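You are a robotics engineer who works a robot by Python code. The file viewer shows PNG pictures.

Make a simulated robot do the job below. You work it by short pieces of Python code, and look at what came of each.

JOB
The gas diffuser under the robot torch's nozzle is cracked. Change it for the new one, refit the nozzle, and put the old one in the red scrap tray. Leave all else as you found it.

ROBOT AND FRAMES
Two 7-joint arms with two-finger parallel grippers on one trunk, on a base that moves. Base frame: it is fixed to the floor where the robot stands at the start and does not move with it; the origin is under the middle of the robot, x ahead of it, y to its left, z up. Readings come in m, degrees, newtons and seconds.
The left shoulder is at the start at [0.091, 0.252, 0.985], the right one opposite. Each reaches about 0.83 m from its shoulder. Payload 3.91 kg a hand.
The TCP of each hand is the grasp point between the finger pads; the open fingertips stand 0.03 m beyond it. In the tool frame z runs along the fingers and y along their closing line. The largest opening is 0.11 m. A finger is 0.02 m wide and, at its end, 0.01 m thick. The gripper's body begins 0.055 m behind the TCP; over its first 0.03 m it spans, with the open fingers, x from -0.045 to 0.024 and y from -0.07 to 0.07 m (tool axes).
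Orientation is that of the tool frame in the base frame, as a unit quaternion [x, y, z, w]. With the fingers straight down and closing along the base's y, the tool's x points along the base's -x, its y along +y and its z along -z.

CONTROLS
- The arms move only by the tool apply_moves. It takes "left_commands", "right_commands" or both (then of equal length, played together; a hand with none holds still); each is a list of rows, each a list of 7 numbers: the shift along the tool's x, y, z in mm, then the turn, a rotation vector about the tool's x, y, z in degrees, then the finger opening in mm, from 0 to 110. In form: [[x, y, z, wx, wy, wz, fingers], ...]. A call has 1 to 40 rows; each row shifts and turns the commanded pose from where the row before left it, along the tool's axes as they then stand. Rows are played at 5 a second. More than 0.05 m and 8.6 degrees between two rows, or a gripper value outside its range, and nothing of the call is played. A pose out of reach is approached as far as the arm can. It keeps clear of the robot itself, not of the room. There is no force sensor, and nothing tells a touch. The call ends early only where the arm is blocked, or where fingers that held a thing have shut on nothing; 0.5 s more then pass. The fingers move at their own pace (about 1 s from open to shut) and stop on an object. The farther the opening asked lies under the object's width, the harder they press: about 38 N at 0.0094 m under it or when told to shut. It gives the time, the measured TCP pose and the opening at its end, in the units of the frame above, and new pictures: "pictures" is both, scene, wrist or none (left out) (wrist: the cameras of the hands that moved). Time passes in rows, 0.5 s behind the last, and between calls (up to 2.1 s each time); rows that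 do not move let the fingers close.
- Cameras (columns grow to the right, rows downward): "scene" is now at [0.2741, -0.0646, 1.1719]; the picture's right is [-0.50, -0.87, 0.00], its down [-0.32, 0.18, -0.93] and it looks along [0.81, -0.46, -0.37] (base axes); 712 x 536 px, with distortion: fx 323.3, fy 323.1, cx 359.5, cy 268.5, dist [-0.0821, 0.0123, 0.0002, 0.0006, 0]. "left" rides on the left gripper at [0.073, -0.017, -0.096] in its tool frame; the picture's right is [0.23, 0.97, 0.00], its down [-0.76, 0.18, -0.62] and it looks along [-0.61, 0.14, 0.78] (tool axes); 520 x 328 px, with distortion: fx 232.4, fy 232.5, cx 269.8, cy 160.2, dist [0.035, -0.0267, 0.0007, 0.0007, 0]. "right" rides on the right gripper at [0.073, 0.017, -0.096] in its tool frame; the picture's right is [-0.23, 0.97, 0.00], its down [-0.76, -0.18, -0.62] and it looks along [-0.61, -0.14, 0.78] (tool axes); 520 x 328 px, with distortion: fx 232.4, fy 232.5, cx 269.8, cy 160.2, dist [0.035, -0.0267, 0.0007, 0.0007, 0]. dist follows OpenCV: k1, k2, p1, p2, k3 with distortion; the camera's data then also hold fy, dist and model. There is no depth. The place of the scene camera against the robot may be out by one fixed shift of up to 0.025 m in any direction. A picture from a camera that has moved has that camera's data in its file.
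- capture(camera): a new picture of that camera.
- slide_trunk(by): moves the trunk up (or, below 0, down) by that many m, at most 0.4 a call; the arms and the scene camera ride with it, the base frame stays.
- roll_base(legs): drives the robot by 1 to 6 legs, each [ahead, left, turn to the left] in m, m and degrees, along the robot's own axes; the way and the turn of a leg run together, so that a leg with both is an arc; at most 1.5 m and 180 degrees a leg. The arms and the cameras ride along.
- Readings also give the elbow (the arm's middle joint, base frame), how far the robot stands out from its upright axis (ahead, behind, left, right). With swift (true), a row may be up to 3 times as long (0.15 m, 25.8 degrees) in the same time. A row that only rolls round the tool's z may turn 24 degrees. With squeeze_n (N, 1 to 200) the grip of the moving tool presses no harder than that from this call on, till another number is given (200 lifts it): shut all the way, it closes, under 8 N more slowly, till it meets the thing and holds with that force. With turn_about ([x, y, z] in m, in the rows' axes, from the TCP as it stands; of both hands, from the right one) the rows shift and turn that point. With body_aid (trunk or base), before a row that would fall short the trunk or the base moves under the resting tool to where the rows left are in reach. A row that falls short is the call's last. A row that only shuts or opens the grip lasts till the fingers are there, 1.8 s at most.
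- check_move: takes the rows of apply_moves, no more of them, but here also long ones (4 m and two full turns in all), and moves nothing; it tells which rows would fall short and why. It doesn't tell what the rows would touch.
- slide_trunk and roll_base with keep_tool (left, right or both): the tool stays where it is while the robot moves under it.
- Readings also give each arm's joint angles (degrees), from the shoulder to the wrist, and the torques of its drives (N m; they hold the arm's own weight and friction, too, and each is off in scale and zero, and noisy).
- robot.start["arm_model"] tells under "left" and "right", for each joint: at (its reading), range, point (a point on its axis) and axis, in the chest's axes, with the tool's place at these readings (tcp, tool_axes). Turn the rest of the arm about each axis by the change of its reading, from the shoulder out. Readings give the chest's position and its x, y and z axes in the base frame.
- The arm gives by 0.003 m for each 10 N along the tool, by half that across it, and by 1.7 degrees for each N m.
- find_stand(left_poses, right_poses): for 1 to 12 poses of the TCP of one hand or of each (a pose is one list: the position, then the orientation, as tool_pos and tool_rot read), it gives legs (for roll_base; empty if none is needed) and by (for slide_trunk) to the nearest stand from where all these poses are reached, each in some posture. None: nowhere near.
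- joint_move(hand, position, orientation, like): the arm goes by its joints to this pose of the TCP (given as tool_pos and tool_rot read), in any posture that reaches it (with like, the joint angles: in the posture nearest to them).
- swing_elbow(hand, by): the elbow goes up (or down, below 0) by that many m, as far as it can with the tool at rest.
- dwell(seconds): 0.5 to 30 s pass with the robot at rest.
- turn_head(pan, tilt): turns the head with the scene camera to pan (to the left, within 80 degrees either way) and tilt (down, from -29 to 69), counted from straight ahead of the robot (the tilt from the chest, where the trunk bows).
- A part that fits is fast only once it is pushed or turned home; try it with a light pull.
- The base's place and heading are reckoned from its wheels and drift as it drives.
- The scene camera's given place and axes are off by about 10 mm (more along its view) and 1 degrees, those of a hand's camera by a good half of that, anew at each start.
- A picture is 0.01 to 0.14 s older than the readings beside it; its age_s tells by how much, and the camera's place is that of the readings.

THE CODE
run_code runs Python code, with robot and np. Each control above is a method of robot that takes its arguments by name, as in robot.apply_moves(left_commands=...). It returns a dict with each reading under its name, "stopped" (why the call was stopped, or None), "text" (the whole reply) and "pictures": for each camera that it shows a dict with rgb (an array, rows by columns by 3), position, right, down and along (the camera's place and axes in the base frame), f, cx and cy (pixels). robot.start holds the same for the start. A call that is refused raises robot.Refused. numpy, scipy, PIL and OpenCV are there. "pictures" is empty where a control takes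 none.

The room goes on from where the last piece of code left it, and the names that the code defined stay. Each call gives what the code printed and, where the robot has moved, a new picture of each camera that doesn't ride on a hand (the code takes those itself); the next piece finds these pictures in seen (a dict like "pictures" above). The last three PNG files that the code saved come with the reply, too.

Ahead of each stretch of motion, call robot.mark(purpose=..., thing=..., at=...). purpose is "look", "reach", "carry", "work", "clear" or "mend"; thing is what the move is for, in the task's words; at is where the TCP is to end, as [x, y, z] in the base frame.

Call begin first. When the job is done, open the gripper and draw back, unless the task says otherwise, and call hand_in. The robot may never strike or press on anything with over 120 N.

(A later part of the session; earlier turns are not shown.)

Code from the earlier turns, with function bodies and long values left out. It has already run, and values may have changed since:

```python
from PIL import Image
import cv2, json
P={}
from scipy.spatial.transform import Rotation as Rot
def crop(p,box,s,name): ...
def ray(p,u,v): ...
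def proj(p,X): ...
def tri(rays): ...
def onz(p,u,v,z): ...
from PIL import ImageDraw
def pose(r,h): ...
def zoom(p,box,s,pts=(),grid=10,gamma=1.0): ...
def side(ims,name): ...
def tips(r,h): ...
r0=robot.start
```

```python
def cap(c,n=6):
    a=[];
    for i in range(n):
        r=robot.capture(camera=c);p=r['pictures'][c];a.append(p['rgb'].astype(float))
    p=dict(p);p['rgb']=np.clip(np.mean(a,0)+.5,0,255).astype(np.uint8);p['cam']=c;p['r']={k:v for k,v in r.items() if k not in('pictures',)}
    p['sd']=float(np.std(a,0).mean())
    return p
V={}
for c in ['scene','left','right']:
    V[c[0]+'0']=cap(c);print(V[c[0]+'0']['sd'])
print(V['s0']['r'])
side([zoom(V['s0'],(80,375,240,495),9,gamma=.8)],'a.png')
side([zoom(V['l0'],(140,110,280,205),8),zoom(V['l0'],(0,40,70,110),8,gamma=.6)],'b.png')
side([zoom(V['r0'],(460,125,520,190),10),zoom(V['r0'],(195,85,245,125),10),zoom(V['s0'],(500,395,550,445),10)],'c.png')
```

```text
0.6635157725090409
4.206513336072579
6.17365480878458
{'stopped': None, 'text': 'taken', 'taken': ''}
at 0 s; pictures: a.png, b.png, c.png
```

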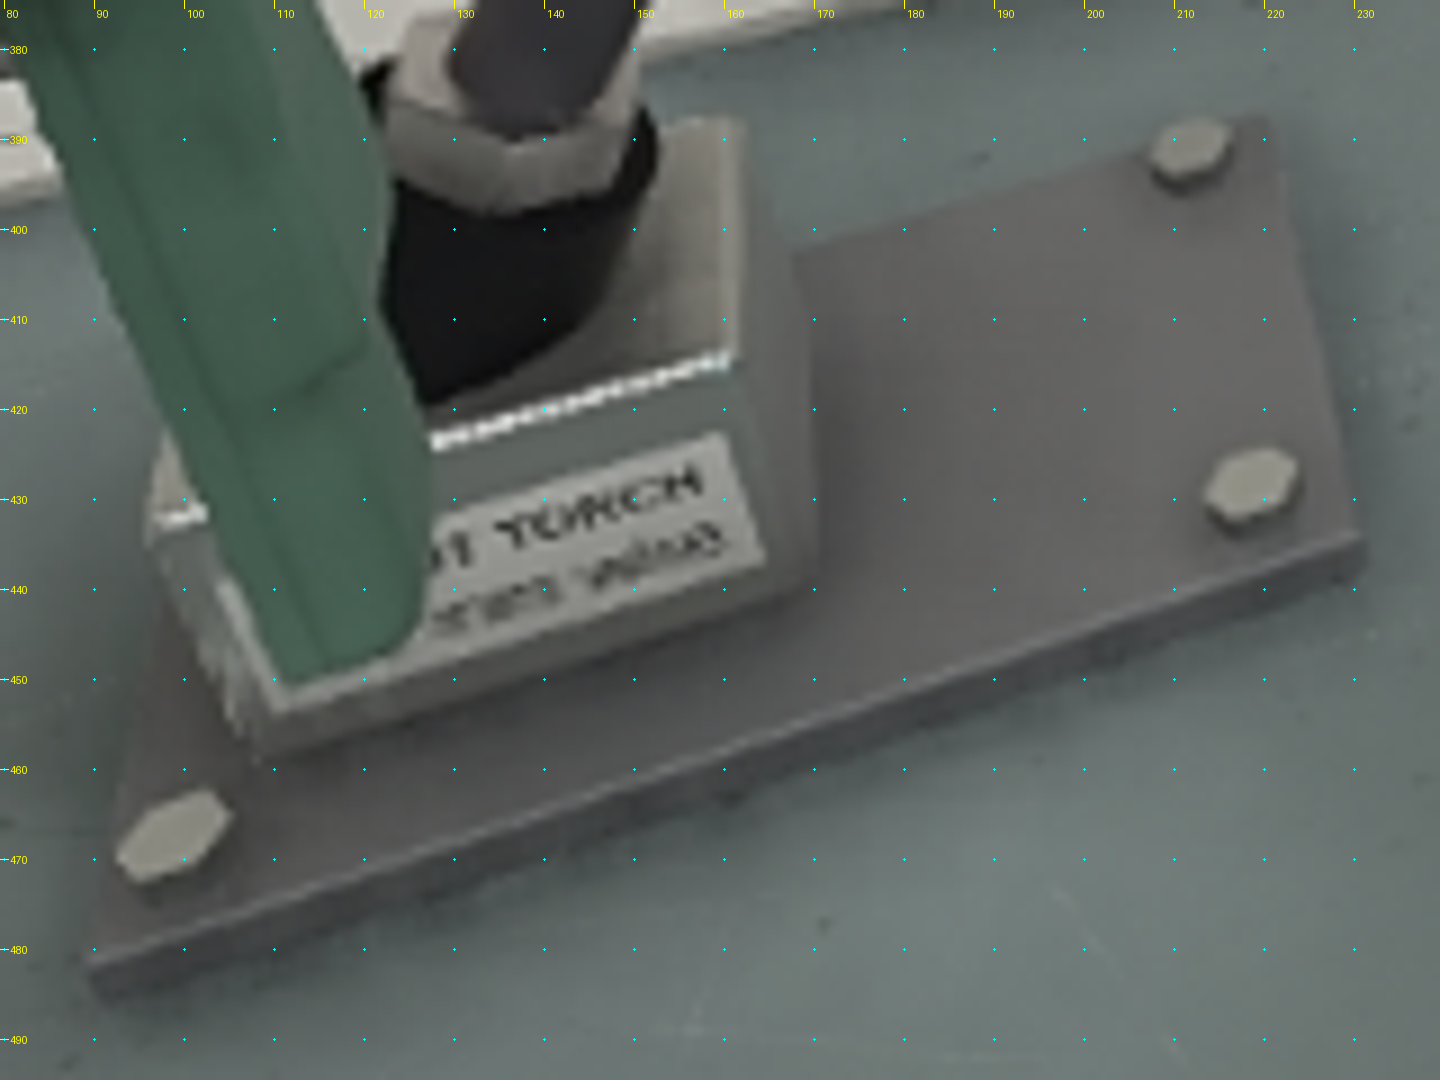

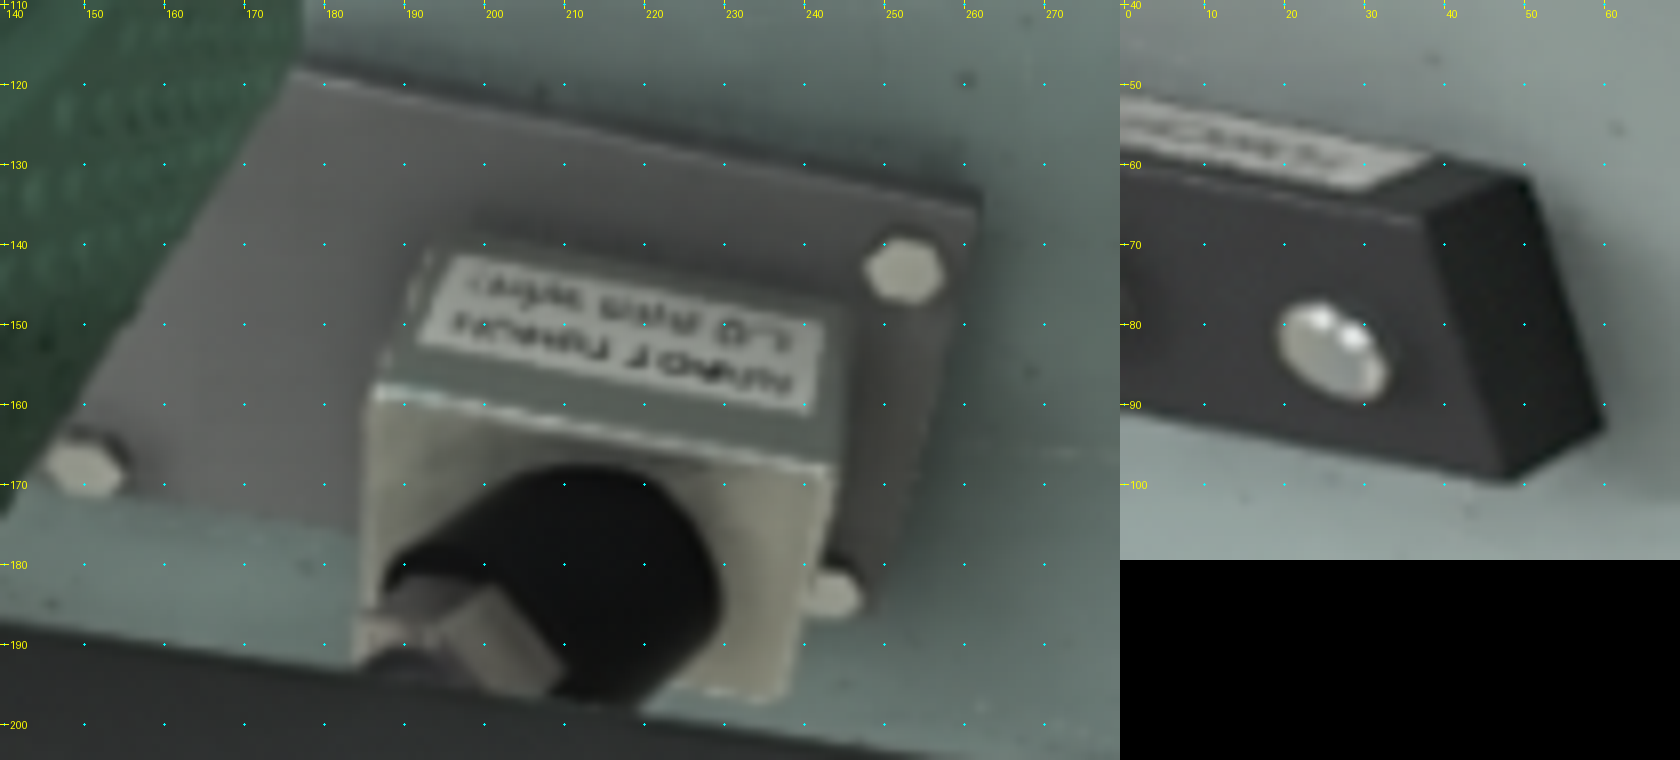

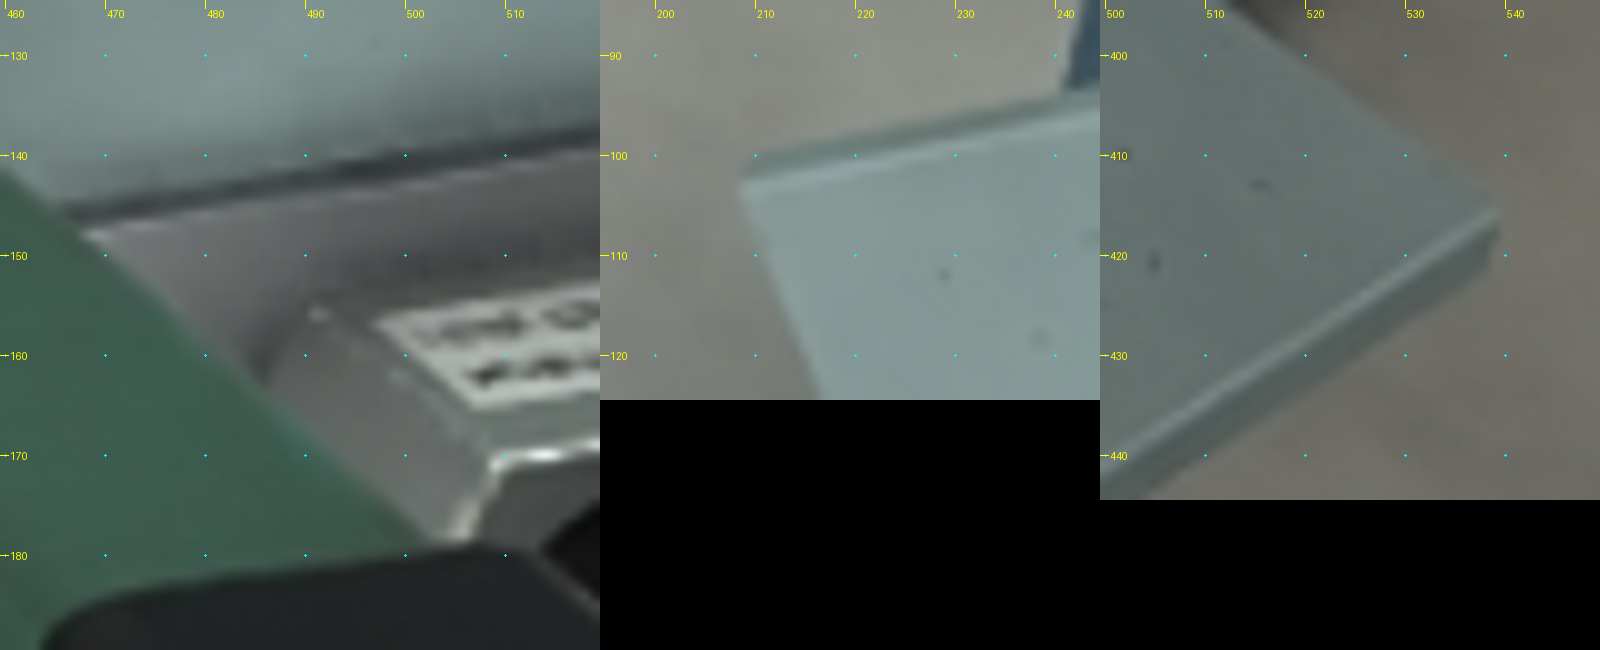

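```python
from scipy.optimize import least_squares
from scipy.ndimage import map_coordinates, gaussian_filter
for k in V: V[k]['r']={a:b for a,b in robot.start.items() if a not in('pictures','arm_model')}
def edge(p,a,b,n=12,w=3.0,avg=1.5):
    im=p['rgb'].astype(float);a=np.array(a,float);b=np.array(b,float)
    t=(b-a)/np.linalg.norm(b-a);nn=np.array([-t[1],t[0]]);out=[]
    s=np.arange(-w,w+.01,.1)
    for f in np.linspace(0,1,n):
        c=a+(b-a)*f
        pr=0
        for o in np.linspace(-avg,avg,5):
            q=c+o*t+s[:,None]*nn
            pr=pr+np.stack([map_coordinates(im[...,k],[q[:,1],q[:,0]],order=1) for k in range(3)],1)
        g=np.linalg.norm(np.gradient(gaussian_filter(pr,(5,0),mode='nearest'),axis=0),axis=1)
        out.append(c+s[np.argmax(g)]*nn)
    return np.array(out)
OBS={'s0':dict(boltFL=(98.9,467.2),boltFR=(218.6,428.4),boltBR=(211.8,391.0),lblTR=(159.8,422.4),lblBR=(164.8,436.7),lblBL=(110.3,453.9),blkTR=(160.3,414.3),plateFL=(89.2,481.5),tcorner=(539.3,416),
  pin1=(309.25,405.1),pin3=(355.5,388.5),newtop=(345.0,389.75),sTBL=(295.3,402.6),sTFL=(304.9,422),sBFL=(305.3,432.7),sBBL=(296.2,413.7),sTBR=(357.25,380.1),sBFR=(370.1,407.2)),
 'l0':dict(boltFL=(252.5,143.2),boltBR=(150,168.2),lblBR=(196,141.2),lblTR=(191.4,152.3),lblBL=(242.5,149.6),blkTR=(186.5,158.5),plateFL=(262,135.8),pin1=(26,83.5),sTFL=(37.2,66.7),sBFL=(50.8,61.7),sBBL=(60.3,92.9),sTBL=(48.2,100)),
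 'r0':dict(lblBR=(496.5,156.5),lblTR=(507,165.5),blkTR=(509,170.8),tcorner=(208.3,102.8),pin3=(352,165),newtop=(367.5,164),sBFR=(340.6,149.9),sTBR=(343.6,172.5))}
# finger pad corners: view, hand, sx, sy, pixel
FOBS=[('l0','left',1,-1,(176.3,83.8)),('l0','left',-1,-1,(177.3,116)),('l0','left',1,1,(369.8,125.6)),('l0','left',-1,1,(355.5,151)),
('r0','right',1,-1,(171.1,130)),('r0','right',-1,-1,(185.6,155.5)),('r0','right',1,1,(365.7,90.3)),('r0','right',-1,1,(364.4,122.3)),
('s0','right',-1,-1,(606,304)),('s0','right',1,-1,(629.5,313.3)),('s0','right',1,1,(558.5,353.5)),('s0','left',1,-1,(111,450.5))]
LOBS=[]
for v,h,sx,sy,a,b in [('l0','left',-1,-1,(175,119.5),(140,174)),('l0','left',-1,1,(357.5,155),(388,217)),('r0','right',-1,-1,(184,159),(152,231)),('r0','right',-1,1,(367,126),(410,192)),('s0','right',-1,-1,(607,300),(625,240)),('s0','right',1,1,(560,349),(585,258)),('s0','left',1,-1,(108,443),(78,373))]:
    LOBS.append((v,h,sx,sy,edge(V[v],a,b,8)))
SAMEZ=[['boltFL','boltFR','boltBR','boltBL'],['tcorner','sBFL','sBBL','sBFR'],['pin1','pin3'],['sTBL','sTFL','sTBR'],['lblBR','lblBL']]
CAL={'scene':np.zeros(6),'left':np.zeros(6),'right':np.zeros(6),'shift':np.zeros(3),'fing':np.array([.01,0,.03])}
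def corr(p,C=None):
    C=C or CAL
    c=C[p['cam']];R=np.array([p['right'],p['down'],p['along']]).T
    U,_,W=np.linalg.svd(R);R=U@W
    q=dict(p);q['position']=np.array(p['position'])+R@c[:3]+(C['shift'] if p['cam']=='scene' else 0)
    R=R@Rot.from_rotvec(c[3:]).as_matrix();q['right'],q['down'],q['along']=R.T
    return q
LM={}
def BA(verbose=True):
    global CAL
    cnt={}
    for v in OBS:
        for k in OBS[v]:cnt[k]=cnt.get(k,0)+1
    names=[k for k in cnt if cnt[k]>1]
    X0=[LM[k] if k in LM else tri([ray(corr(V[v]),*OBS[v][k]) for v in OBS if k in OBS[v]])[0] for k in names]
    x0=np.concatenate([CAL['scene'],CAL['left'],CAL['right'],CAL['shift'],CAL['fing']]+X0)
    def unp(x): return dict(scene=x[:6],left=x[6:12],right=x[12:18],shift=x[18:21],fing=x[21:24]),{k:x[24+3*i:27+3*i] for i,k in enumerate(names)}
    def res(x,lab=False):
        C,L=unp(x);r=[];lb=[]
        cv={v:corr(V[v],C) for v in set(list(OBS)+[f[0] for f in FOBS]+[f[0] for f in LOBS])}
        for v in OBS:
            ks=[k for k in OBS[v] if k in L]
            if not ks: continue
            e=proj(cv[v],[L[k] for k in ks])-np.array([OBS[v][k] for k in ks])
            for k,ee in zip(ks,e): r.append(ee/.4);lb.append((v,k,ee))
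        hw,dy,zt=C['fing']
        for v,h,sx,sy,px in FOBS:
            t,R=pose(V[v]['r'],h);w=V[v]['r'][h+'_grip_width']/2
            e=proj(cv[v],t+R@np.array([sx*hw,sy*(w+dy),zt]))[0]-px;r.append(e/.5);lb.append((v,(h,sx,sy),e))
        for v,h,sx,sy,px in LOBS:
            t,R=pose(V[v]['r'],h);w=V[v]['r'][h+'_grip_width']/2
            A=t+R@np.array([sx*hw,sy*(w+dy),zt]);n=np.cross(A-cv[v]['position'],R[:,2]);n/=np.linalg.norm(n)
            e=np.array([ray(cv[v],*q)[1]@n*cv[v]['f'] for q in px]);r.append(e/.5);lb.append((v,('line',h,sx,sy),e))
        for g in SAMEZ:
            z=np.array([L[k][2] for k in g if k in L])
            if len(z)>1:r.append((z-z.mean())/.0007)
        r+=[C['scene'][:3]/[.007,.007,.012],C['scene'][3:]/.012,C['shift']/.012,(C['fing']-[.01,0,.03])/[.001,.001,.004]]
        for h in('left','right'):r+=[C[h][:3]/[.004,.004,.007],C[h][3:]/.008]
        return lb if lab else np.concatenate(r)
    s=least_squares(res,x0,loss='soft_l1',f_scale=2,x_scale=.01)
    CAL,L=unp(s.x);LM.update(L)
    sd=np.sqrt(np.diag(np.linalg.pinv(s.jac.T@s.jac)));Cs,Ls=unp(sd)
    print('cost',s.cost,len(s.fun))
    for k in CAL:print(k,CAL[k],'+-',Cs[k])
    if verbose:
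        for k in L:print(k,L[k],Ls[k])
    for l in res(s.x,True):
        if np.abs(l[2]).max()>.9:print(l)
BA()
```

```text
cost 15.558221496258634 191
scene [ 0.0037 -0.0029  0.001   0.0067  0.0006 -0.0085] +- [0.0065 0.0063 0.0087 0.0024 0.0016 0.001 ]
left [-0.0029  0.0031  0.0079  0.002  -0.0008  0.0057] +- [0.0004 0.0018 0.0022 0.0034 0.0028 0.0015]
right [ 0.0012  0.0005  0.0073  0.0011  0.0088 -0.0054] +- [0.0004 0.0018 0.0022 0.0024 0.0028 0.0013]
shift [-0.0018 -0.0126  0.0077] +- [0.0078 0.0072 0.007 ]
fing [0.0096 0.0002 0.0295] +- [0.0001 0.0002 0.0028]
boltFL [0.5922 0.0482 0.8729] [0.0016 0.0006 0.0033]
boltBR [ 0.661  -0.0755  0.8727] [0.002  0.0007 0.0033]
lblTR [ 0.6015 -0.0172  0.8988] [0.0013 0.0004 0.0031]
lblBR [ 0.6012 -0.0174  0.8771] [0.0013 0.0004 0.0031]
lblBL [0.6015 0.0375 0.877 ] [0.0015 0.0006 0.0032]
blkTR [ 0.6038 -0.0199  0.9078] [0.0013 0.0004 0.0031]
plateFL [0.5829 0.0576 0.8674] [0.0019 0.0007 0.0036]
tcorner [ 0.4214 -0.4383  0.8594] [0.0008 0.0012 0.0031]
pin1 [ 0.5657 -0.1796  0.8826] [0.0011 0.0007 0.0031]
pin3 [ 0.5639 -0.2437  0.883 ] [0.0012 0.0007 0.0031]
newtop [ 0.5551 -0.224   0.8965] [0.0012 0.0006 0.0031]
sTBL [ 0.5828 -0.1673  0.878 ] [0.0012 0.0007 0.0031]
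sTFL [ 0.5481 -0.1668  0.8778] [0.001  0.0006 0.0031]
sBFL [ 0.5487 -0.1665  0.8599] [0.0011 0.0006 0.0031]
sBBL [ 0.5825 -0.1671  0.8598] [0.0012 0.0007 0.0031]
sTBR [ 0.5819 -0.2564  0.8783] [0.0013 0.0007 0.0031]
sBFR [ 0.5466 -0.256   0.86  ] [0.0011 0.0007 0.0031]
('r0', ('line', 'right', -1, 1), array([ 0.0741,  0.1512, -0.0263,  0.1162, -1.5999,  0.2177,  0.1837,
        0.3811]))
at 0 s; pictures: none, as the robot has not moved
```

```python
s0=corr(V['s0'])
def onx(p,u,v,x):
    o,d=ray(p,u,v); return o+d*(x-o[0])/d[0]
for n,(u,v) in dict(top=(138.3,225),topL=(127,227),topR=(149,223),botL=(143,306),botR=(170,301),ringL=(146.5,318),ringR=(172.5,313)).items(): print(n,onx(s0,u,v,.6275))
for n,(u,v) in dict(a=(272,279),b=(307,269),c=(337,285),d=(302,297)).items(): print('tray rim',n,onz(s0,u,v,.88))
print('tray bottom',onz(s0,302,308,.86))
print('board',onz(s0,255,357,.86),onz(s0,0,415,.86), 'far corner',onz(s0,341,268,.86))
o,d=ray(s0,226,180);yb=onz(s0,255,357,.86)[1];print('board top',o+d*(yb-o[1])/d[1])
side([zoom(V['s0'],(110,210,190,335),9,gamma=.7),zoom(V['s0'],(260,255,350,320),8)],'a.png')
AM=robot.start['arm_model']
def fk(h,q,r=None,full=False):
    m=AM[h];T=np.eye(4);pts=[]
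    for i in range(7):
        a=np.array(m['axis'][i]);a=a/np.linalg.norm(a);p=np.array(m['point'][i]);pts.append(T[:3,:3]@p+T[:3,3])
        R=Rot.from_rotvec(a*np.radians(q[i]-m['at'][i])).as_matrix();M=np.eye(4);M[:3,:3]=R;M[:3,3]=p-R@p;T=T@M
    r=r or robot.start
    C=np.array(r['chest axes']).T;c=np.array(r['chest position'])
    t=c+C@(T[:3,:3]@np.array(m['tcp'])+T[:3,3]);R=C@T[:3,:3]@np.array(m['tool_axes']).T
    if full:return t,R,[c+C@p for p in pts]
    return t,R
for h in('left','right'):print(fk(h,AM[h]['at'],full=True))
```

```text
top [ 0.6275 -0.0421  1.1121]
topL [ 0.6275 -0.0324  1.1114]
topR [ 0.6275 -0.0515  1.1129]
botL [ 0.6275 -0.0292  1.0289]
botR [ 0.6275 -0.0548  1.0286]
ringL [ 0.6275 -0.0294  1.0147]
ringR [ 0.6275 -0.0545  1.0143]
tray rim a [ 0.986  -0.2499  0.88  ]
tray rim b [ 1.0079 -0.3471  0.88  ]
tray rim c [ 0.881 -0.371  0.88 ]
tray rim d [ 0.8605 -0.2794  0.88  ]
tray bottom [ 0.8502 -0.2744  0.86  ]
board [ 0.7276 -0.1483  0.86  ] [0.7529 0.1894 0.86  ] far corner [ 1.0192 -0.4499  0.86  ]
board top [ 0.785  -0.1483  1.1334]
(array([0.4961, 0.0519, 1.0149]), array([[-1.    , -0.0002, -0.0001],
       [-0.0002,  1.    , -0.0001],
       [ 0.0001, -0.0001, -1.    ]]), [array([0.091 , 0.1831, 0.9849]), array([0.091 , 0.2531, 0.9849]), array([0.1848, 0.2796, 1.0062]), array([0.4086, 0.3145, 1.0683]), array([0.4557, 0.2366, 1.1161]), array([0.4961, 0.0519, 1.2048]), array([0.4962, 0.0519, 1.1498])])
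(array([ 0.366 , -0.3374,  1.0834]), array([[-1.    , -0.0003,  0.0011],
       [-0.0003,  1.    , -0.0001],
       [-0.0011, -0.0001, -1.    ]]), [array([ 0.091 , -0.1809,  0.9849]), array([ 0.091 , -0.2509,  0.9849]), array([ 0.0921, -0.3309,  1.0447]), array([ 0.1196, -0.5074,  1.1972]), array([ 0.205 , -0.4655,  1.2362]), array([ 0.3658, -0.3374,  1.2734]), array([ 0.3659, -0.3374,  1.2184])])
at 0 s; pictures: a.png
```

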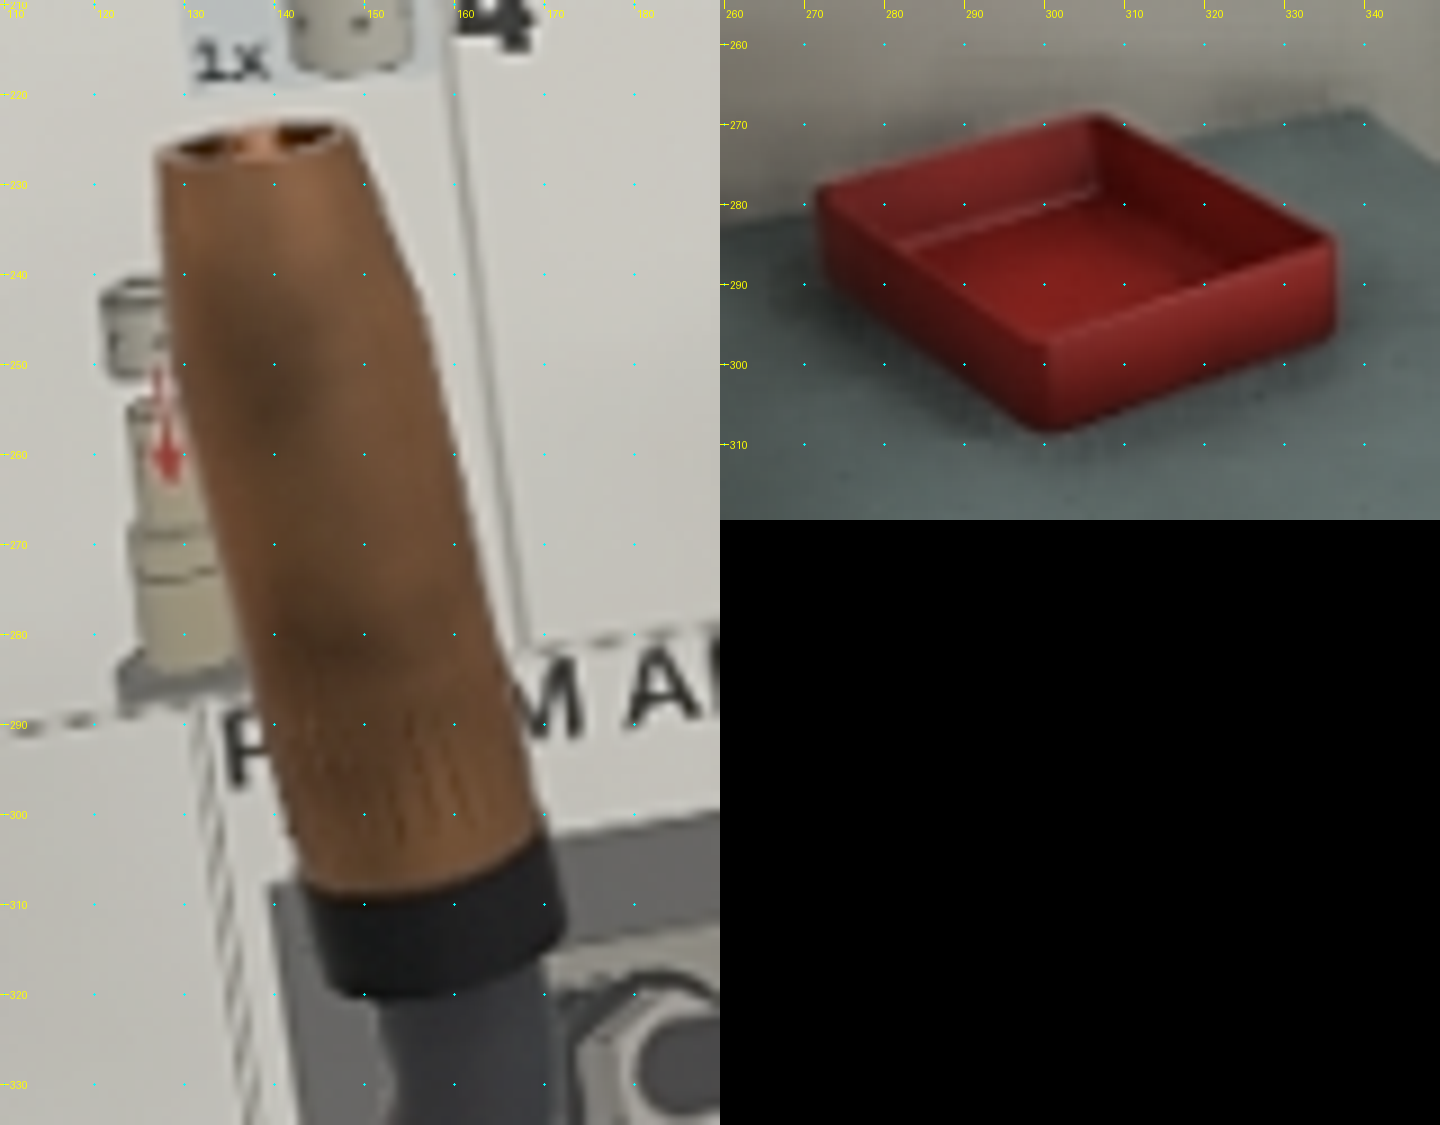

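```python
from scipy.spatial.transform import Slerp
def ori(yaw,pitch):
    # fingers point along yaw, pitched down by pitch; closing line level; hand camera below/behind
    y,p=np.radians([yaw,pitch]);z=np.array([np.cos(y)*np.cos(p),np.sin(y)*np.cos(p),-np.sin(p)]);yy=np.array([-np.sin(y),np.cos(y),0])
    return np.array([np.cross(yy,z),yy,z]).T
CMD={h:(*pose(robot.start,h),110.) for h in('left','right')}
LAST=robot.start
def torows(start,poses):
    t,R=start[:2];rows=[]
    for t2,R2,g in poses:
        rows.append([float(x) for x in np.r_[R.T@(t2-t)*1000,np.degrees(Rot.from_matrix(R.T@R2).as_rotvec()),g]]);t,R=t2,R2
    return rows
def ease(s,k=.6): return (1-k)*s+k*(3*s*s-2*s**3)
def seg(a,b,n,via=(),k=.6):
    # Bezier path through control points via, slerp for the turn
    pts=[np.array(a[0],float)]+[np.array(v,float) for v in via]+[np.array(b[0],float)]
    sl=Slerp([0,1],Rot.from_matrix([a[1],b[1]]));out=[]
    for i in range(1,n+1):
        s=min(1,ease(i/n,k));q=pts
        while len(q)>1:q=[(1-s)*x+s*y for x,y in zip(q[:-1],q[1:])]
        out.append((q[0],sl(s).as_matrix(),a[2]+(b[2]-a[2])*s))
    return out
def ik(h,t,R,q0,r=None):
    lo,hi=np.array(AM[h]['range']).T
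    def f(q):
        a,B=fk(h,q,r);return np.r_[(a-t)*1000,np.degrees(Rot.from_matrix(R.T@B).as_rotvec())*3,(q-q0)*.03,((q-(lo+hi)/2)/((hi-lo)/2))**5*.5]
    s=least_squares(f,np.clip(q0,lo+.1,hi-.1),bounds=(lo,hi));return s.x,np.linalg.norm(s.fun[:6])
def sim(h,poses,every=3):
    q=np.array(LAST[h+'_joint angles'],float)
    for i,(t,R,g) in enumerate(poses):
        q,e=ik(h,t,R,q,LAST)
        if i%every==every-1 or e>1:print(i,t,q.round(),round(e,2),'elbow',fk(h,q,LAST,True)[2][3].round(3))
N=np.array([.6275,-.042,0]);Z=np.array([0,0,1.])
RL=ori(-50,15)
gl=N+Z*1.063-RL[:,2]*.010
pre=gl-RL[:,2]*.07
pl=seg(CMD['left'],(pre,RL,50),15)
pl2=pl+seg(pl[-1],(gl,RL,50),3);pl2+=seg(pl2[-1],(gl+Z*.1,RL,50),3);pl2+=seg(pl2[-1],(gl+[-.03,.14,.07],RL,50),6)
sim('left',pl2)
print(robot.check_move(left_commands=torows(CMD['left'],pl2))['text'])
RR=ori(60,50)
gr=N+Z*1.07-RR[:,2]*.022
nb=np.array([.555,-.224,.893])-RR[:,2]*.022
pr=seg(CMD['right'],(gr-RR[:,2]*.06,RR,45),12);pr+=seg(pr[-1],(gr,RR,45),3);pr+=seg(pr[-1],(gr+Z*.07,RR,45),3);pr+=seg(pr[-1],(nb,RR,45),15,via=[nb+Z*.25])
sim('right',pr)
print(robot.check_move(right_commands=torows(CMD['right'],pr))['text'])
```

```text
2 [0.5085 0.0458 1.0248] [ 143.   19.  -72.   93.  -81.  105. -109.] 0.0 elbow [0.398 0.335 1.088]
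5 [0.527  0.0381 1.0405] [ 143.   24.  -71.  101.  -91.   92. -117.] 0.0 elbow [0.39  0.364 1.083]
8 [0.5478 0.0296 1.0582] [ 138.   30.  -68.  109. -103.   77. -127.] 0.0 elbow [0.384 0.395 1.058]
11 [0.5663 0.0219 1.0739] [ 132.   34.  -66.  112. -113.   60. -136.] 0.0 elbow [0.379 0.417 1.026]
14 [0.5778 0.0172 1.0837] [ 128.   36.  -65.  112. -117.   47. -143.] 0.0 elbow [0.376 0.426 1.006]
17 [ 0.6213 -0.0346  1.0656] [ 128.   26.  -69.  100. -121.   44. -145.] 0.0 elbow [0.402 0.375 1.003]
20 [ 0.6213 -0.0346  1.1656] [ 139.   22.  -66.   90. -108.   49. -152.] 0.01 elbow [0.399 0.354 1.064]
23 [0.6063 0.0354 1.1506] [ 136.   34.  -64.  100. -103.   48. -155.] 0.0 elbow [0.375 0.418 1.045]
26 [0.5913 0.1054 1.1356] [ 132.   46.  -61.  106.  -96.   47. -161.] 0.0 elbow [0.339 0.473 1.025]
every row is in reach
2 [ 0.4116 -0.2897  1.0939] [ 27. 131.  42. 108. 137. -91.  30.] 0.0 elbow [ 0.151 -0.488  1.212]
5 [ 0.4836 -0.213   1.1087] [ 13. 137.  54. 100. 136. -78.  16.] 0.0 elbow [ 0.209 -0.459  1.218]
8 [ 0.5556 -0.1362  1.1235] [ -2. 144.  67.  88. 134. -69.  -1.] 0.01 elbow [ 0.277 -0.423  1.203]
10 [ 0.5905 -0.099   1.1306] [-19. 147.  89.  80. 120. -73.  -4.] 1.99 elbow [ 0.335 -0.407  1.151]
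11 [ 0.6011 -0.0876  1.1328] [-20. 147.  90.  80. 121. -70.  -7.] 9.16 elbow [ 0.339 -0.407  1.146]
12 [ 0.6067 -0.078   1.1195] [-22. 147.  90.  82. 119. -67.  -7.] 12.47 elbow [ 0.343 -0.407  1.139]
13 [ 0.6149 -0.0639  1.1001] [-25. 147.  90.  84. 116. -64.  -5.] 18.03 elbow [ 0.35  -0.407  1.128]
14 [ 0.6204 -0.0542  1.0869] [-26. 147.  90.  86. 115. -61.  -4.] 22.32 elbow [ 0.354 -0.407  1.12 ]
15 [ 0.6204 -0.0542  1.1071] [-24. 147.  90.  85. 116. -61.  -5.] 26.98 elbow [ 0.349 -0.407  1.128]
16 [ 0.6204 -0.0542  1.1366] [-22. 147.  90.  83. 118. -62.  -5.] 34.42 elbow [ 0.343 -0.407  1.139]
17 [ 0.6204 -0.0542  1.1569] [-20. 147.  90.  82. 119. -62.  -6.] 39.94 elbow [ 0.338 -0.407  1.147]
18 [ 0.6155 -0.0665  1.1568] [-20. 147.  90.  81. 120. -65.  -7.] 31.95 elbow [ 0.337 -0.407  1.149]
19 [ 0.609  -0.083   1.1556] [-19. 147.  90.  79. 121. -68.  -8.] 21.2 elbow [ 0.335 -0.407  1.151]
20 [ 0.6013 -0.1024  1.1526] [-19. 147.  90.  77. 122. -73. -10.] 8.48 elbow [ 0.334 -0.407  1.153]
23 [ 0.5766 -0.1643  1.1242] [-19. 137.  90.  85. 123. -75. -12.] 0.0 elbow [ 0.31  -0.455  1.133]
26 [ 0.5579 -0.2112  1.0606] [-23. 125.  88.  98. 120. -71. -14.] 0.0 elbow [ 0.279 -0.505  1.093]
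29 [ 0.5494 -0.2326  0.9759] [-30. 118.  84. 107. 115. -62. -16.] 0.0 elbow [ 0.257 -0.532  1.055]
32 [ 0.5479 -0.2362  0.9099] [-35. 115.  80. 111. 111. -55. -18.] 0.0 elbow [ 0.251 -0.54   1.033]
right hand would fall short: row 11, 12, 13, 14, 15, 16, 17, 18 (row 11: joint 2 at its end (1 is at the shoulder); short by 0.009 m and 2.0 degrees; another posture of the arm reaches the last pose; with body_aid the robot looks for a place from which the rows are in reach)
at 0 s; pictures: scene
```

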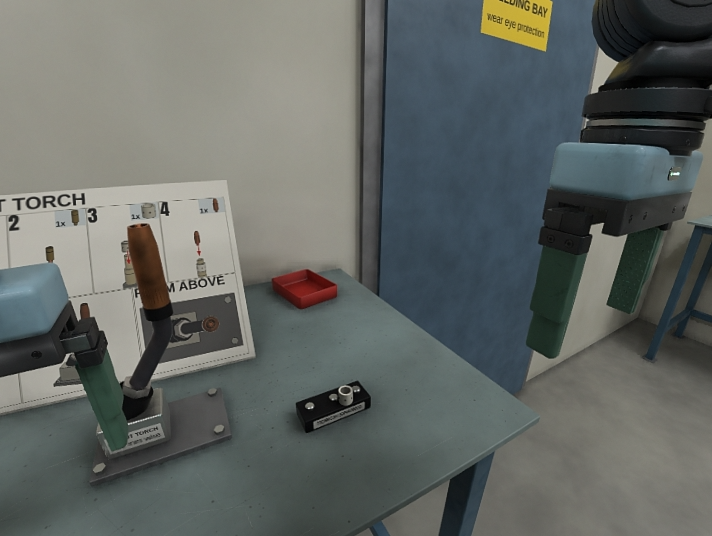

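```python
def stand(dx,dy,th):
    Rz=Rot.from_euler('z',th,degrees=True).as_matrix();r=dict(robot.start)
    r['chest position']=Rz@np.array(r['chest position'])+[dx,dy,0];r['chest axes']=np.array(r['chest axes'])@Rz.T
    return r
def margins(h,keys,r,n=3):
    q=np.array(r[h+'_joint angles'],float);t,R=fk(h,q,r);cur=(t,R,0);lo,hi=np.array(AM[h]['range']).T;out=[]
    for k in keys:
        for t,R,g in seg(cur,(k[0],k[1],0),n,k=0):q,e=ik(h,t,R,q,r)
        cur=(t,R,0);m=np.minimum(q-lo,hi-q);out.append((round(e,1),int(m.min()),int(m.argmin())+1,q.round(),fk(h,q,r,True)[2][3].round(2)))
    return out
import time;t0=time.time()
for st,yaw,pit in [((.05,0,20),60,50),((.08,.04,15),60,50),((.08,0,20),60,50),((.08,0,20),70,45),((.1,.1,0),60,45),((.06,0,25),70,50)]:
    r=stand(*st);RR=ori(yaw,pit);RT=ori(5,pit)
    gr=N+Z*1.07-RR[:,2]*.022;nb=np.array([.555,-.224,.893])-RR[:,2]*.022;tr=np.array([.91,-.305,.875])-RT[:,2]*.022
    print(st,yaw,pit)
    for o in margins('right',[(gr,RR),(gr+Z*.065,RR),(nb,RR),(tr+Z*.05,RT),(tr,RT)],r):print('  R',*o)
    for o in margins('left',[(gl,RL),(gl+Z*.1,RL),(gl+[-.05,.12,.07],RL)],r):print('  L',*o)
print(time.time()-t0)
```

```text
(0.05, 0, 20) 60 50
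  R 0.0 22 2 [ 14. 124.  49. 109. 125. -58.   3.] [ 0.4  -0.42  1.17]
  R 0.0 18 2 [ 15. 129.  55.  99. 131. -67.   1.] [ 0.4  -0.4   1.19]
  R 0.0 10 4 [ 11.  67.  56. 134. 101. -85.  -9.] [ 0.3  -0.51  0.88]
  R 0.0 24 2 [-19. 123.  49.  65.  98. -51.  20.] [ 0.48 -0.4   1.08]
  R 0.0 25 2 [-23. 121.  48.  67.  95. -45.  23.] [ 0.48 -0.4   1.07]
  L 0.0 18 7 [ 127.    1.  -68.   89. -117.   41. -153.] [0.37 0.36 1.  ]
  L 0.0 11 7 [ 139.   -3.  -63.   78. -104.   45. -160.] [0.36 0.34 1.07]
  L 0.0 12 7 [ 132.   19.  -61.  101. -100.   47. -160.] [0.32 0.46 1.03]
(0.08, 0.04, 15) 60 50
  R 0.0 23 2 [ 15. 124.  51. 112. 128. -59.   1.] [ 0.39 -0.41  1.17]
  R 0.0 19 2 [ 15. 128.  56. 101. 133. -67.  -2.] [ 0.39 -0.39  1.19]
  R 0.0 10 4 [ 10.  67.  57. 133. 104. -86. -14.] [ 0.28 -0.49  0.88]
  R 0.0 23 2 [-19. 124.  50.  67. 100. -50.  18.] [ 0.47 -0.39  1.09]
  R 0.0 24 2 [-23. 122.  48.  69.  97. -44.  21.] [ 0.48 -0.39  1.07]
  L 0.0 26 2 [ 128.    3.  -69.   98. -128.   46. -139.] [0.43 0.38 1.01]
  L 0.0 23 2 [ 140.    0.  -64.   87. -114.   49. -146.] [0.42 0.37 1.07]
  L 0.0 27 7 [ 134.   22.  -61.  111. -110.   51. -145.] [0.38 0.49 1.04]
(0.08, 0, 20) 60 50
  R 0.0 24 2 [ 18. 123.  49. 114. 125. -59.   8.] [ 0.42 -0.43  1.17]
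  R 0.0 19 2 [ 19. 127.  54. 104. 131. -67.   5.] [ 0.42 -0.41  1.19]
  R 0.0 5 4 [ 12.  62.  59. 139. 102. -90.  -7.] [ 0.32 -0.51  0.86]
  R 0.0 29 2 [-13. 117.  48.  75.  91. -53.  26.] [ 0.48 -0.42  1.08]
  R 0.0 31 2 [-17. 116.  46.  77.  88. -47.  30.] [ 0.49 -0.43  1.07]
  L 0.0 25 7 [ 127.    3.  -68.   96. -122.   44. -147.] [0.4  0.37 1.  ]
  L 0.0 18 7 [ 139.   -0.  -63.   86. -108.   47. -153.] [0.39 0.35 1.07]
  L 0.0 17 7 [ 132.   21.  -60.  108. -102.   49. -154.] [0.34 0.47 1.03]
(0.08, 0, 20) 70 45
  R 0.0 28 2 [ 15. 118.  51. 114. 130. -56.  -6.] [ 0.43 -0.44  1.14]
  R 0.0 24 2 [ 16. 123.  56. 104. 136. -64.  -8.] [ 0.42 -0.42  1.17]
  R 0.0 9 4 [  8.  61.  60. 134. 109. -86. -21.] [ 0.31 -0.51  0.85]
  R 0.0 32 2 [-12. 114.  48.  80.  84. -48.  31.] [ 0.48 -0.44  1.07]
  R 0.0 33 2 [-17. 113.  46.  82.  80. -43.  36.] [ 0.48 -0.44  1.06]
  L 0.0 25 7 [ 127.    3.  -68.   96. -122.   44. -147.] [0.4  0.37 1.  ]
  L 0.0 18 7 [ 139.   -0.  -63.   86. -108.   47. -153.] [0.39 0.35 1.07]
  L 0.0 17 7 [ 132.   21.  -60.  108. -102.   49. -154.] [0.34 0.47 1.03]
(0.1, 0.1, 0) 60 45
  R 0.0 16 2 [  2. 130.  61. 106. 135. -52. -13.] [ 0.34 -0.39  1.17]
  R 0.0 13 2 [  3. 134.  67.  97. 139. -61. -13.] [ 0.34 -0.37  1.19]
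  R 0.0 20 4 [ -5.  87.  54. 123. 117. -62. -32.] [ 0.21 -0.48  0.98]
  R 0.0 4 2 [-29. 142.  54.  53. 114. -41.   5.] [ 0.45 -0.33  1.08]
  R 0.0 6 2 [-34. 141.  55.  55. 110. -36.   8.] [ 0.45 -0.34  1.06]
  L 0.0 25 5 [ 130.   13.  -71.  109. -138.   59. -122.] [0.52 0.4  1.02]
  L 0.0 29 1 [ 141.   10.  -64.   99. -124.   60. -130.] [0.51 0.38 1.08]
  L 0.0 19 4 [ 136.   31.  -59.  124. -119.   64. -127.] [0.48 0.5  1.05]
(0.06, 0, 25) 70 50
  R 0.0 31 2 [ 20. 116.  47. 110. 128. -65.  -6.] [ 0.43 -0.42  1.14]
  R 0.0 25 2 [ 20. 122.  52. 100. 134. -72.  -8.] [ 0.43 -0.4   1.17]
  R 0.0 11 4 [ 13.  58.  63. 132. 106. -98. -19.] [ 0.33 -0.48  0.84]
  R 0.0 35 2 [-10. 111.  47.  73.  90. -55.  23.] [ 0.48 -0.41  1.07]
  R 0.0 37 2 [-14. 110.  45.  75.  87. -49.  26.] [ 0.48 -0.42  1.05]
  L 0.0 15 7 [ 128.   -5.  -69.   85. -115.   39. -157.] [0.36 0.35 1.  ]
  L 0.0 8 7 [ 140.   -8.  -63.   75. -101.   44. -164.] [0.35 0.33 1.07]
  L 0.0 9 7 [ 133.   14.  -62.   98.  -98.   45. -163.] [0.31 0.45 1.03]
3.0108237266540527
at 0 s; pictures: none, as the robot has not moved
```

```python
for st,yaw,pit,ly,lp in [((.085,.06,12),55,50,-65,15),((.085,.06,12),60,50,-70,25)]:
    r=stand(*st);RR=ori(yaw,pit);RT=ori(5,pit);RL=ori(ly,lp);gl=N+Z*1.063-RL[:,2]*.010
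    gr=N+Z*1.07-RR[:,2]*.022;nb=np.array([.555,-.224,.893])-RR[:,2]*.022;tr=np.array([.91,-.305,.875])-RT[:,2]*.022
    print(st,yaw,pit)
    for o in margins('right',[(gr,RR),(gr+Z*.065,RR),(nb,RR),(tr+Z*.05,RT),(tr,RT)],r):print('  R',*o)
    for o in margins('left',[(gl,RL),(gl+Z*.1,RL),(gl+[-.03,.12,.07],RL)],r):print('  L',*o)
```

```text
(0.085, 0.06, 12) 55 50
  R 0.0 21 2 [ 15. 125.  51. 112. 127. -58.   4.] [ 0.37 -0.4   1.17]
  R 0.0 17 2 [ 16. 129.  57. 102. 132. -66.   2.] [ 0.37 -0.38  1.19]
  R 0.0 10 4 [ 10.  68.  55. 133. 102. -83. -11.] [ 0.26 -0.48  0.89]
  R 0.0 19 2 [-21. 127.  51.  63. 104. -49.  14.] [ 0.47 -0.37  1.09]
  R 0.0 21 2 [-25. 126.  50.  66. 101. -43.  16.] [ 0.47 -0.38  1.07]
  L 0.0 6 7 [ 123.    4.  -63.   93. -108.   43. -166.] [0.45 0.39 0.98]
  L 0.0 2 7 [ 135.    1.  -58.   83.  -97.   48. -170.] [0.45 0.37 1.05]
  L 0.0 0 7 [ 127.   20.  -54.  102.  -91.   51. -171.] [0.42 0.48 1.  ]
(0.085, 0.06, 12) 60 50
  R 0.0 22 2 [ 13. 124.  52. 110. 130. -59.  -3.] [ 0.38 -0.4   1.17]
  R 0.0 18 2 [ 14. 128.  58. 100. 135. -67.  -5.] [ 0.38 -0.38  1.19]
  R 0.0 13 4 [  8.  70.  56. 131. 106. -83. -18.] [ 0.27 -0.49  0.9 ]
  R 0.0 19 2 [-21. 127.  51.  63. 104. -49.  14.] [ 0.47 -0.37  1.09]
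  R 0.0 21 2 [-25. 126.  50.  66. 101. -43.  16.] [ 0.47 -0.38  1.07]
  L 8.4 0 7 [ 134.    5.  -71.   87.  -90.   44. -172.] [0.44 0.39 1.04]
  L 16.2 0 7 [ 140.   -1.  -59.   77.  -90.   57. -172.] [0.44 0.36 1.07]
  L 14.8 0 7 [ 128.   14.  -49.   97.  -90.   66. -172.] [0.43 0.45 1.01]
at 0 s; pictures: none, as the robot has not moved
```

```python
for st,yaw,pit,ly,lp in [((.10,.02,8),55,50,-55,10),((.10,.03,10),55,50,-55,10),((.10,.03,10),60,50,-55,0)]:
    r=stand(*st);RR=ori(yaw,pit);RT=ori(15,pit);RL=ori(ly,lp);gl=N+Z*1.063-RL[:,2]*.010
    gr=N+Z*1.07-RR[:,2]*.022;nb=np.array([.555,-.224,.893])-RR[:,2]*.022;tr=np.array([.91,-.305,.875])-RT[:,2]*.022
    print(st,yaw,pit)
    for o in margins('right',[(gr,RR),(gr+Z*.065,RR),(nb,RR),(tr+Z*.05,RT),(tr,RT)],r):print('  R',*o)
    for o in margins('left',[(gl,RL),(gl+Z*.1,RL),(gl+[-.03,.12,.07],RL)],r):print('  L',*o)
```

```text
(0.1, 0.02, 8) 55 50
  R 0.0 12 2 [  9. 135.  57. 111. 128. -52.   9.] [ 0.39 -0.41  1.2 ]
  R 0.0 9 2 [  9. 137.  64. 101. 132. -62.   6.] [ 0.39 -0.4   1.21]
  R 0.0 6 4 [  5.  82.  52. 138. 102. -68.  -3.] [ 0.27 -0.54  0.95]
  R 0.0 14 2 [-25. 133.  56.  63. 110. -48.   4.] [ 0.48 -0.41  1.09]
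  R 0.0 15 2 [-29. 132.  55.  66. 107. -42.   6.] [ 0.48 -0.41  1.07]
  L 0.0 32 5 [ 122.   17.  -65.  111. -131.   46. -138.] [0.47 0.4  0.97]
  L 0.0 29 7 [ 135.   14.  -61.  102. -117.   49. -143.] [0.47 0.38 1.05]
  L 0.0 23 7 [ 128.   36.  -56.  118. -106.   46. -149.] [0.41 0.49 1.01]
(0.1, 0.03, 10) 55 50
  R 0.0 15 2 [ 12. 131.  55. 113. 127. -54.   9.] [ 0.39 -0.41  1.19]
  R 0.0 13 2 [ 12. 134.  61. 103. 132. -63.   6.] [ 0.39 -0.4   1.21]
  R 0.0 6 4 [  7.  75.  53. 138. 102. -75.  -5.] [ 0.28 -0.53  0.92]
  R 0.0 18 2 [-23. 129.  54.  65. 109. -48.   3.] [ 0.48 -0.41  1.09]
  R 0.0 19 2 [-27. 127.  53.  68. 107. -43.   5.] [ 0.48 -0.41  1.07]
  L 0.0 32 5 [ 123.   13.  -66.  108. -132.   45. -138.] [0.46 0.4  0.98]
  L 0.0 28 7 [ 135.   10.  -62.   99. -117.   47. -143.] [0.46 0.38 1.05]
  L 0.0 23 7 [ 129.   32.  -58.  116. -108.   45. -148.] [0.41 0.5  1.01]
(0.1, 0.03, 10) 60 50
  R 0.0 16 2 [ 10. 130.  56. 111. 130. -55.   1.] [ 0.39 -0.42  1.19]
  R 0.0 13 2 [ 10. 133.  62. 101. 135. -64.  -1.] [ 0.39 -0.4   1.2 ]
  R 0.0 8 4 [  5.  76.  54. 136. 106. -75. -12.] [ 0.28 -0.53  0.93]
  R 0.0 18 2 [-23. 129.  54.  65. 109. -48.   3.] [ 0.48 -0.41  1.09]
  R 0.0 19 2 [-27. 127.  53.  68. 107. -42.   5.] [ 0.48 -0.41  1.07]
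  L 0.0 17 5 [ 116.   13.  -66.  111. -147.   38. -131.] [0.46 0.4  0.94]
  L 0.0 32 5 [ 131.   11.  -63.  104. -132.   40. -134.] [0.46 0.39 1.02]
  L 0.0 23 4 [ 126.   34.  -61.  120. -122.   34. -138.] [0.4  0.51 1.  ]
at 0 s; pictures: none, as the robot has not moved
```

```python
def rd(r): return {a:b for a,b in r.items() if a not in('pictures','arm_model')}
def shot(name,c,n=6):
    V[name]=cap(c,n);V[name]['r']=rd(LAST);return V[name]
def full(p,s=2): 
    im=Image.fromarray(p['rgb']);return im.resize((int(im.width*s),int(im.height*s)),Image.LANCZOS)
robot.mark(purpose='reach',thing='nozzle',at=[.563,.17,1.015])
LAST=robot.roll_base(legs=[[.087,.017,11]])
print(LAST['text'])
for c in('scene','left','right'):full(shot(c[0]+'1',c)).save(c+'.png')
```

```text
time: 1.6
left_tool_pos: [0.5637, 0.1717, 1.0159]
left_tool_rot: [-0.097, 0.995, 0.001, 0.0]
left_grip_width: 0.1103
left_joint angles: [139.3, 15.4, -68.2, 87.8, -77.4, 115.2, -102.3]
left_joint torques: [13.26, -1.75, 4.39, -3.67, -0.03, 0.26, -0.1]
left_elbow: [0.4256, 0.4126, 1.0676]
right_tool_pos: [0.5104, -0.2364, 1.0836]
right_tool_rot: [-0.097, 0.995, 0.0, 0.0]
right_grip_width: 0.1101
right_joint angles: [35.5, 126.8, 34.2, 112.1, 136.8, -100.2, 38.5]
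right_joint torques: [7.4, 8.78, 5.32, -4.44, -0.1, 0.22, 0.04]
right_elbow: [0.3046, -0.4523, 1.1977]
trunk travel left (down, up): [-0.244, 0.271]
robot x, y, heading: [0.0878, 0.0217, 11.3]
stands out: [0.541, 0.322, 0.386, 0.59]
chest position: [0.1585, 0.0398, 0.9982]
chest axes: [[0.7884, 0.1556, -0.5952], [-0.1935, 0.9811, 0.0001], [0.584, 0.1151, 0.8036]]
head pan, tilt: [-29.7, 21.6]
at 2 s; pictures: scene, scene.png, left.png, right.png
```

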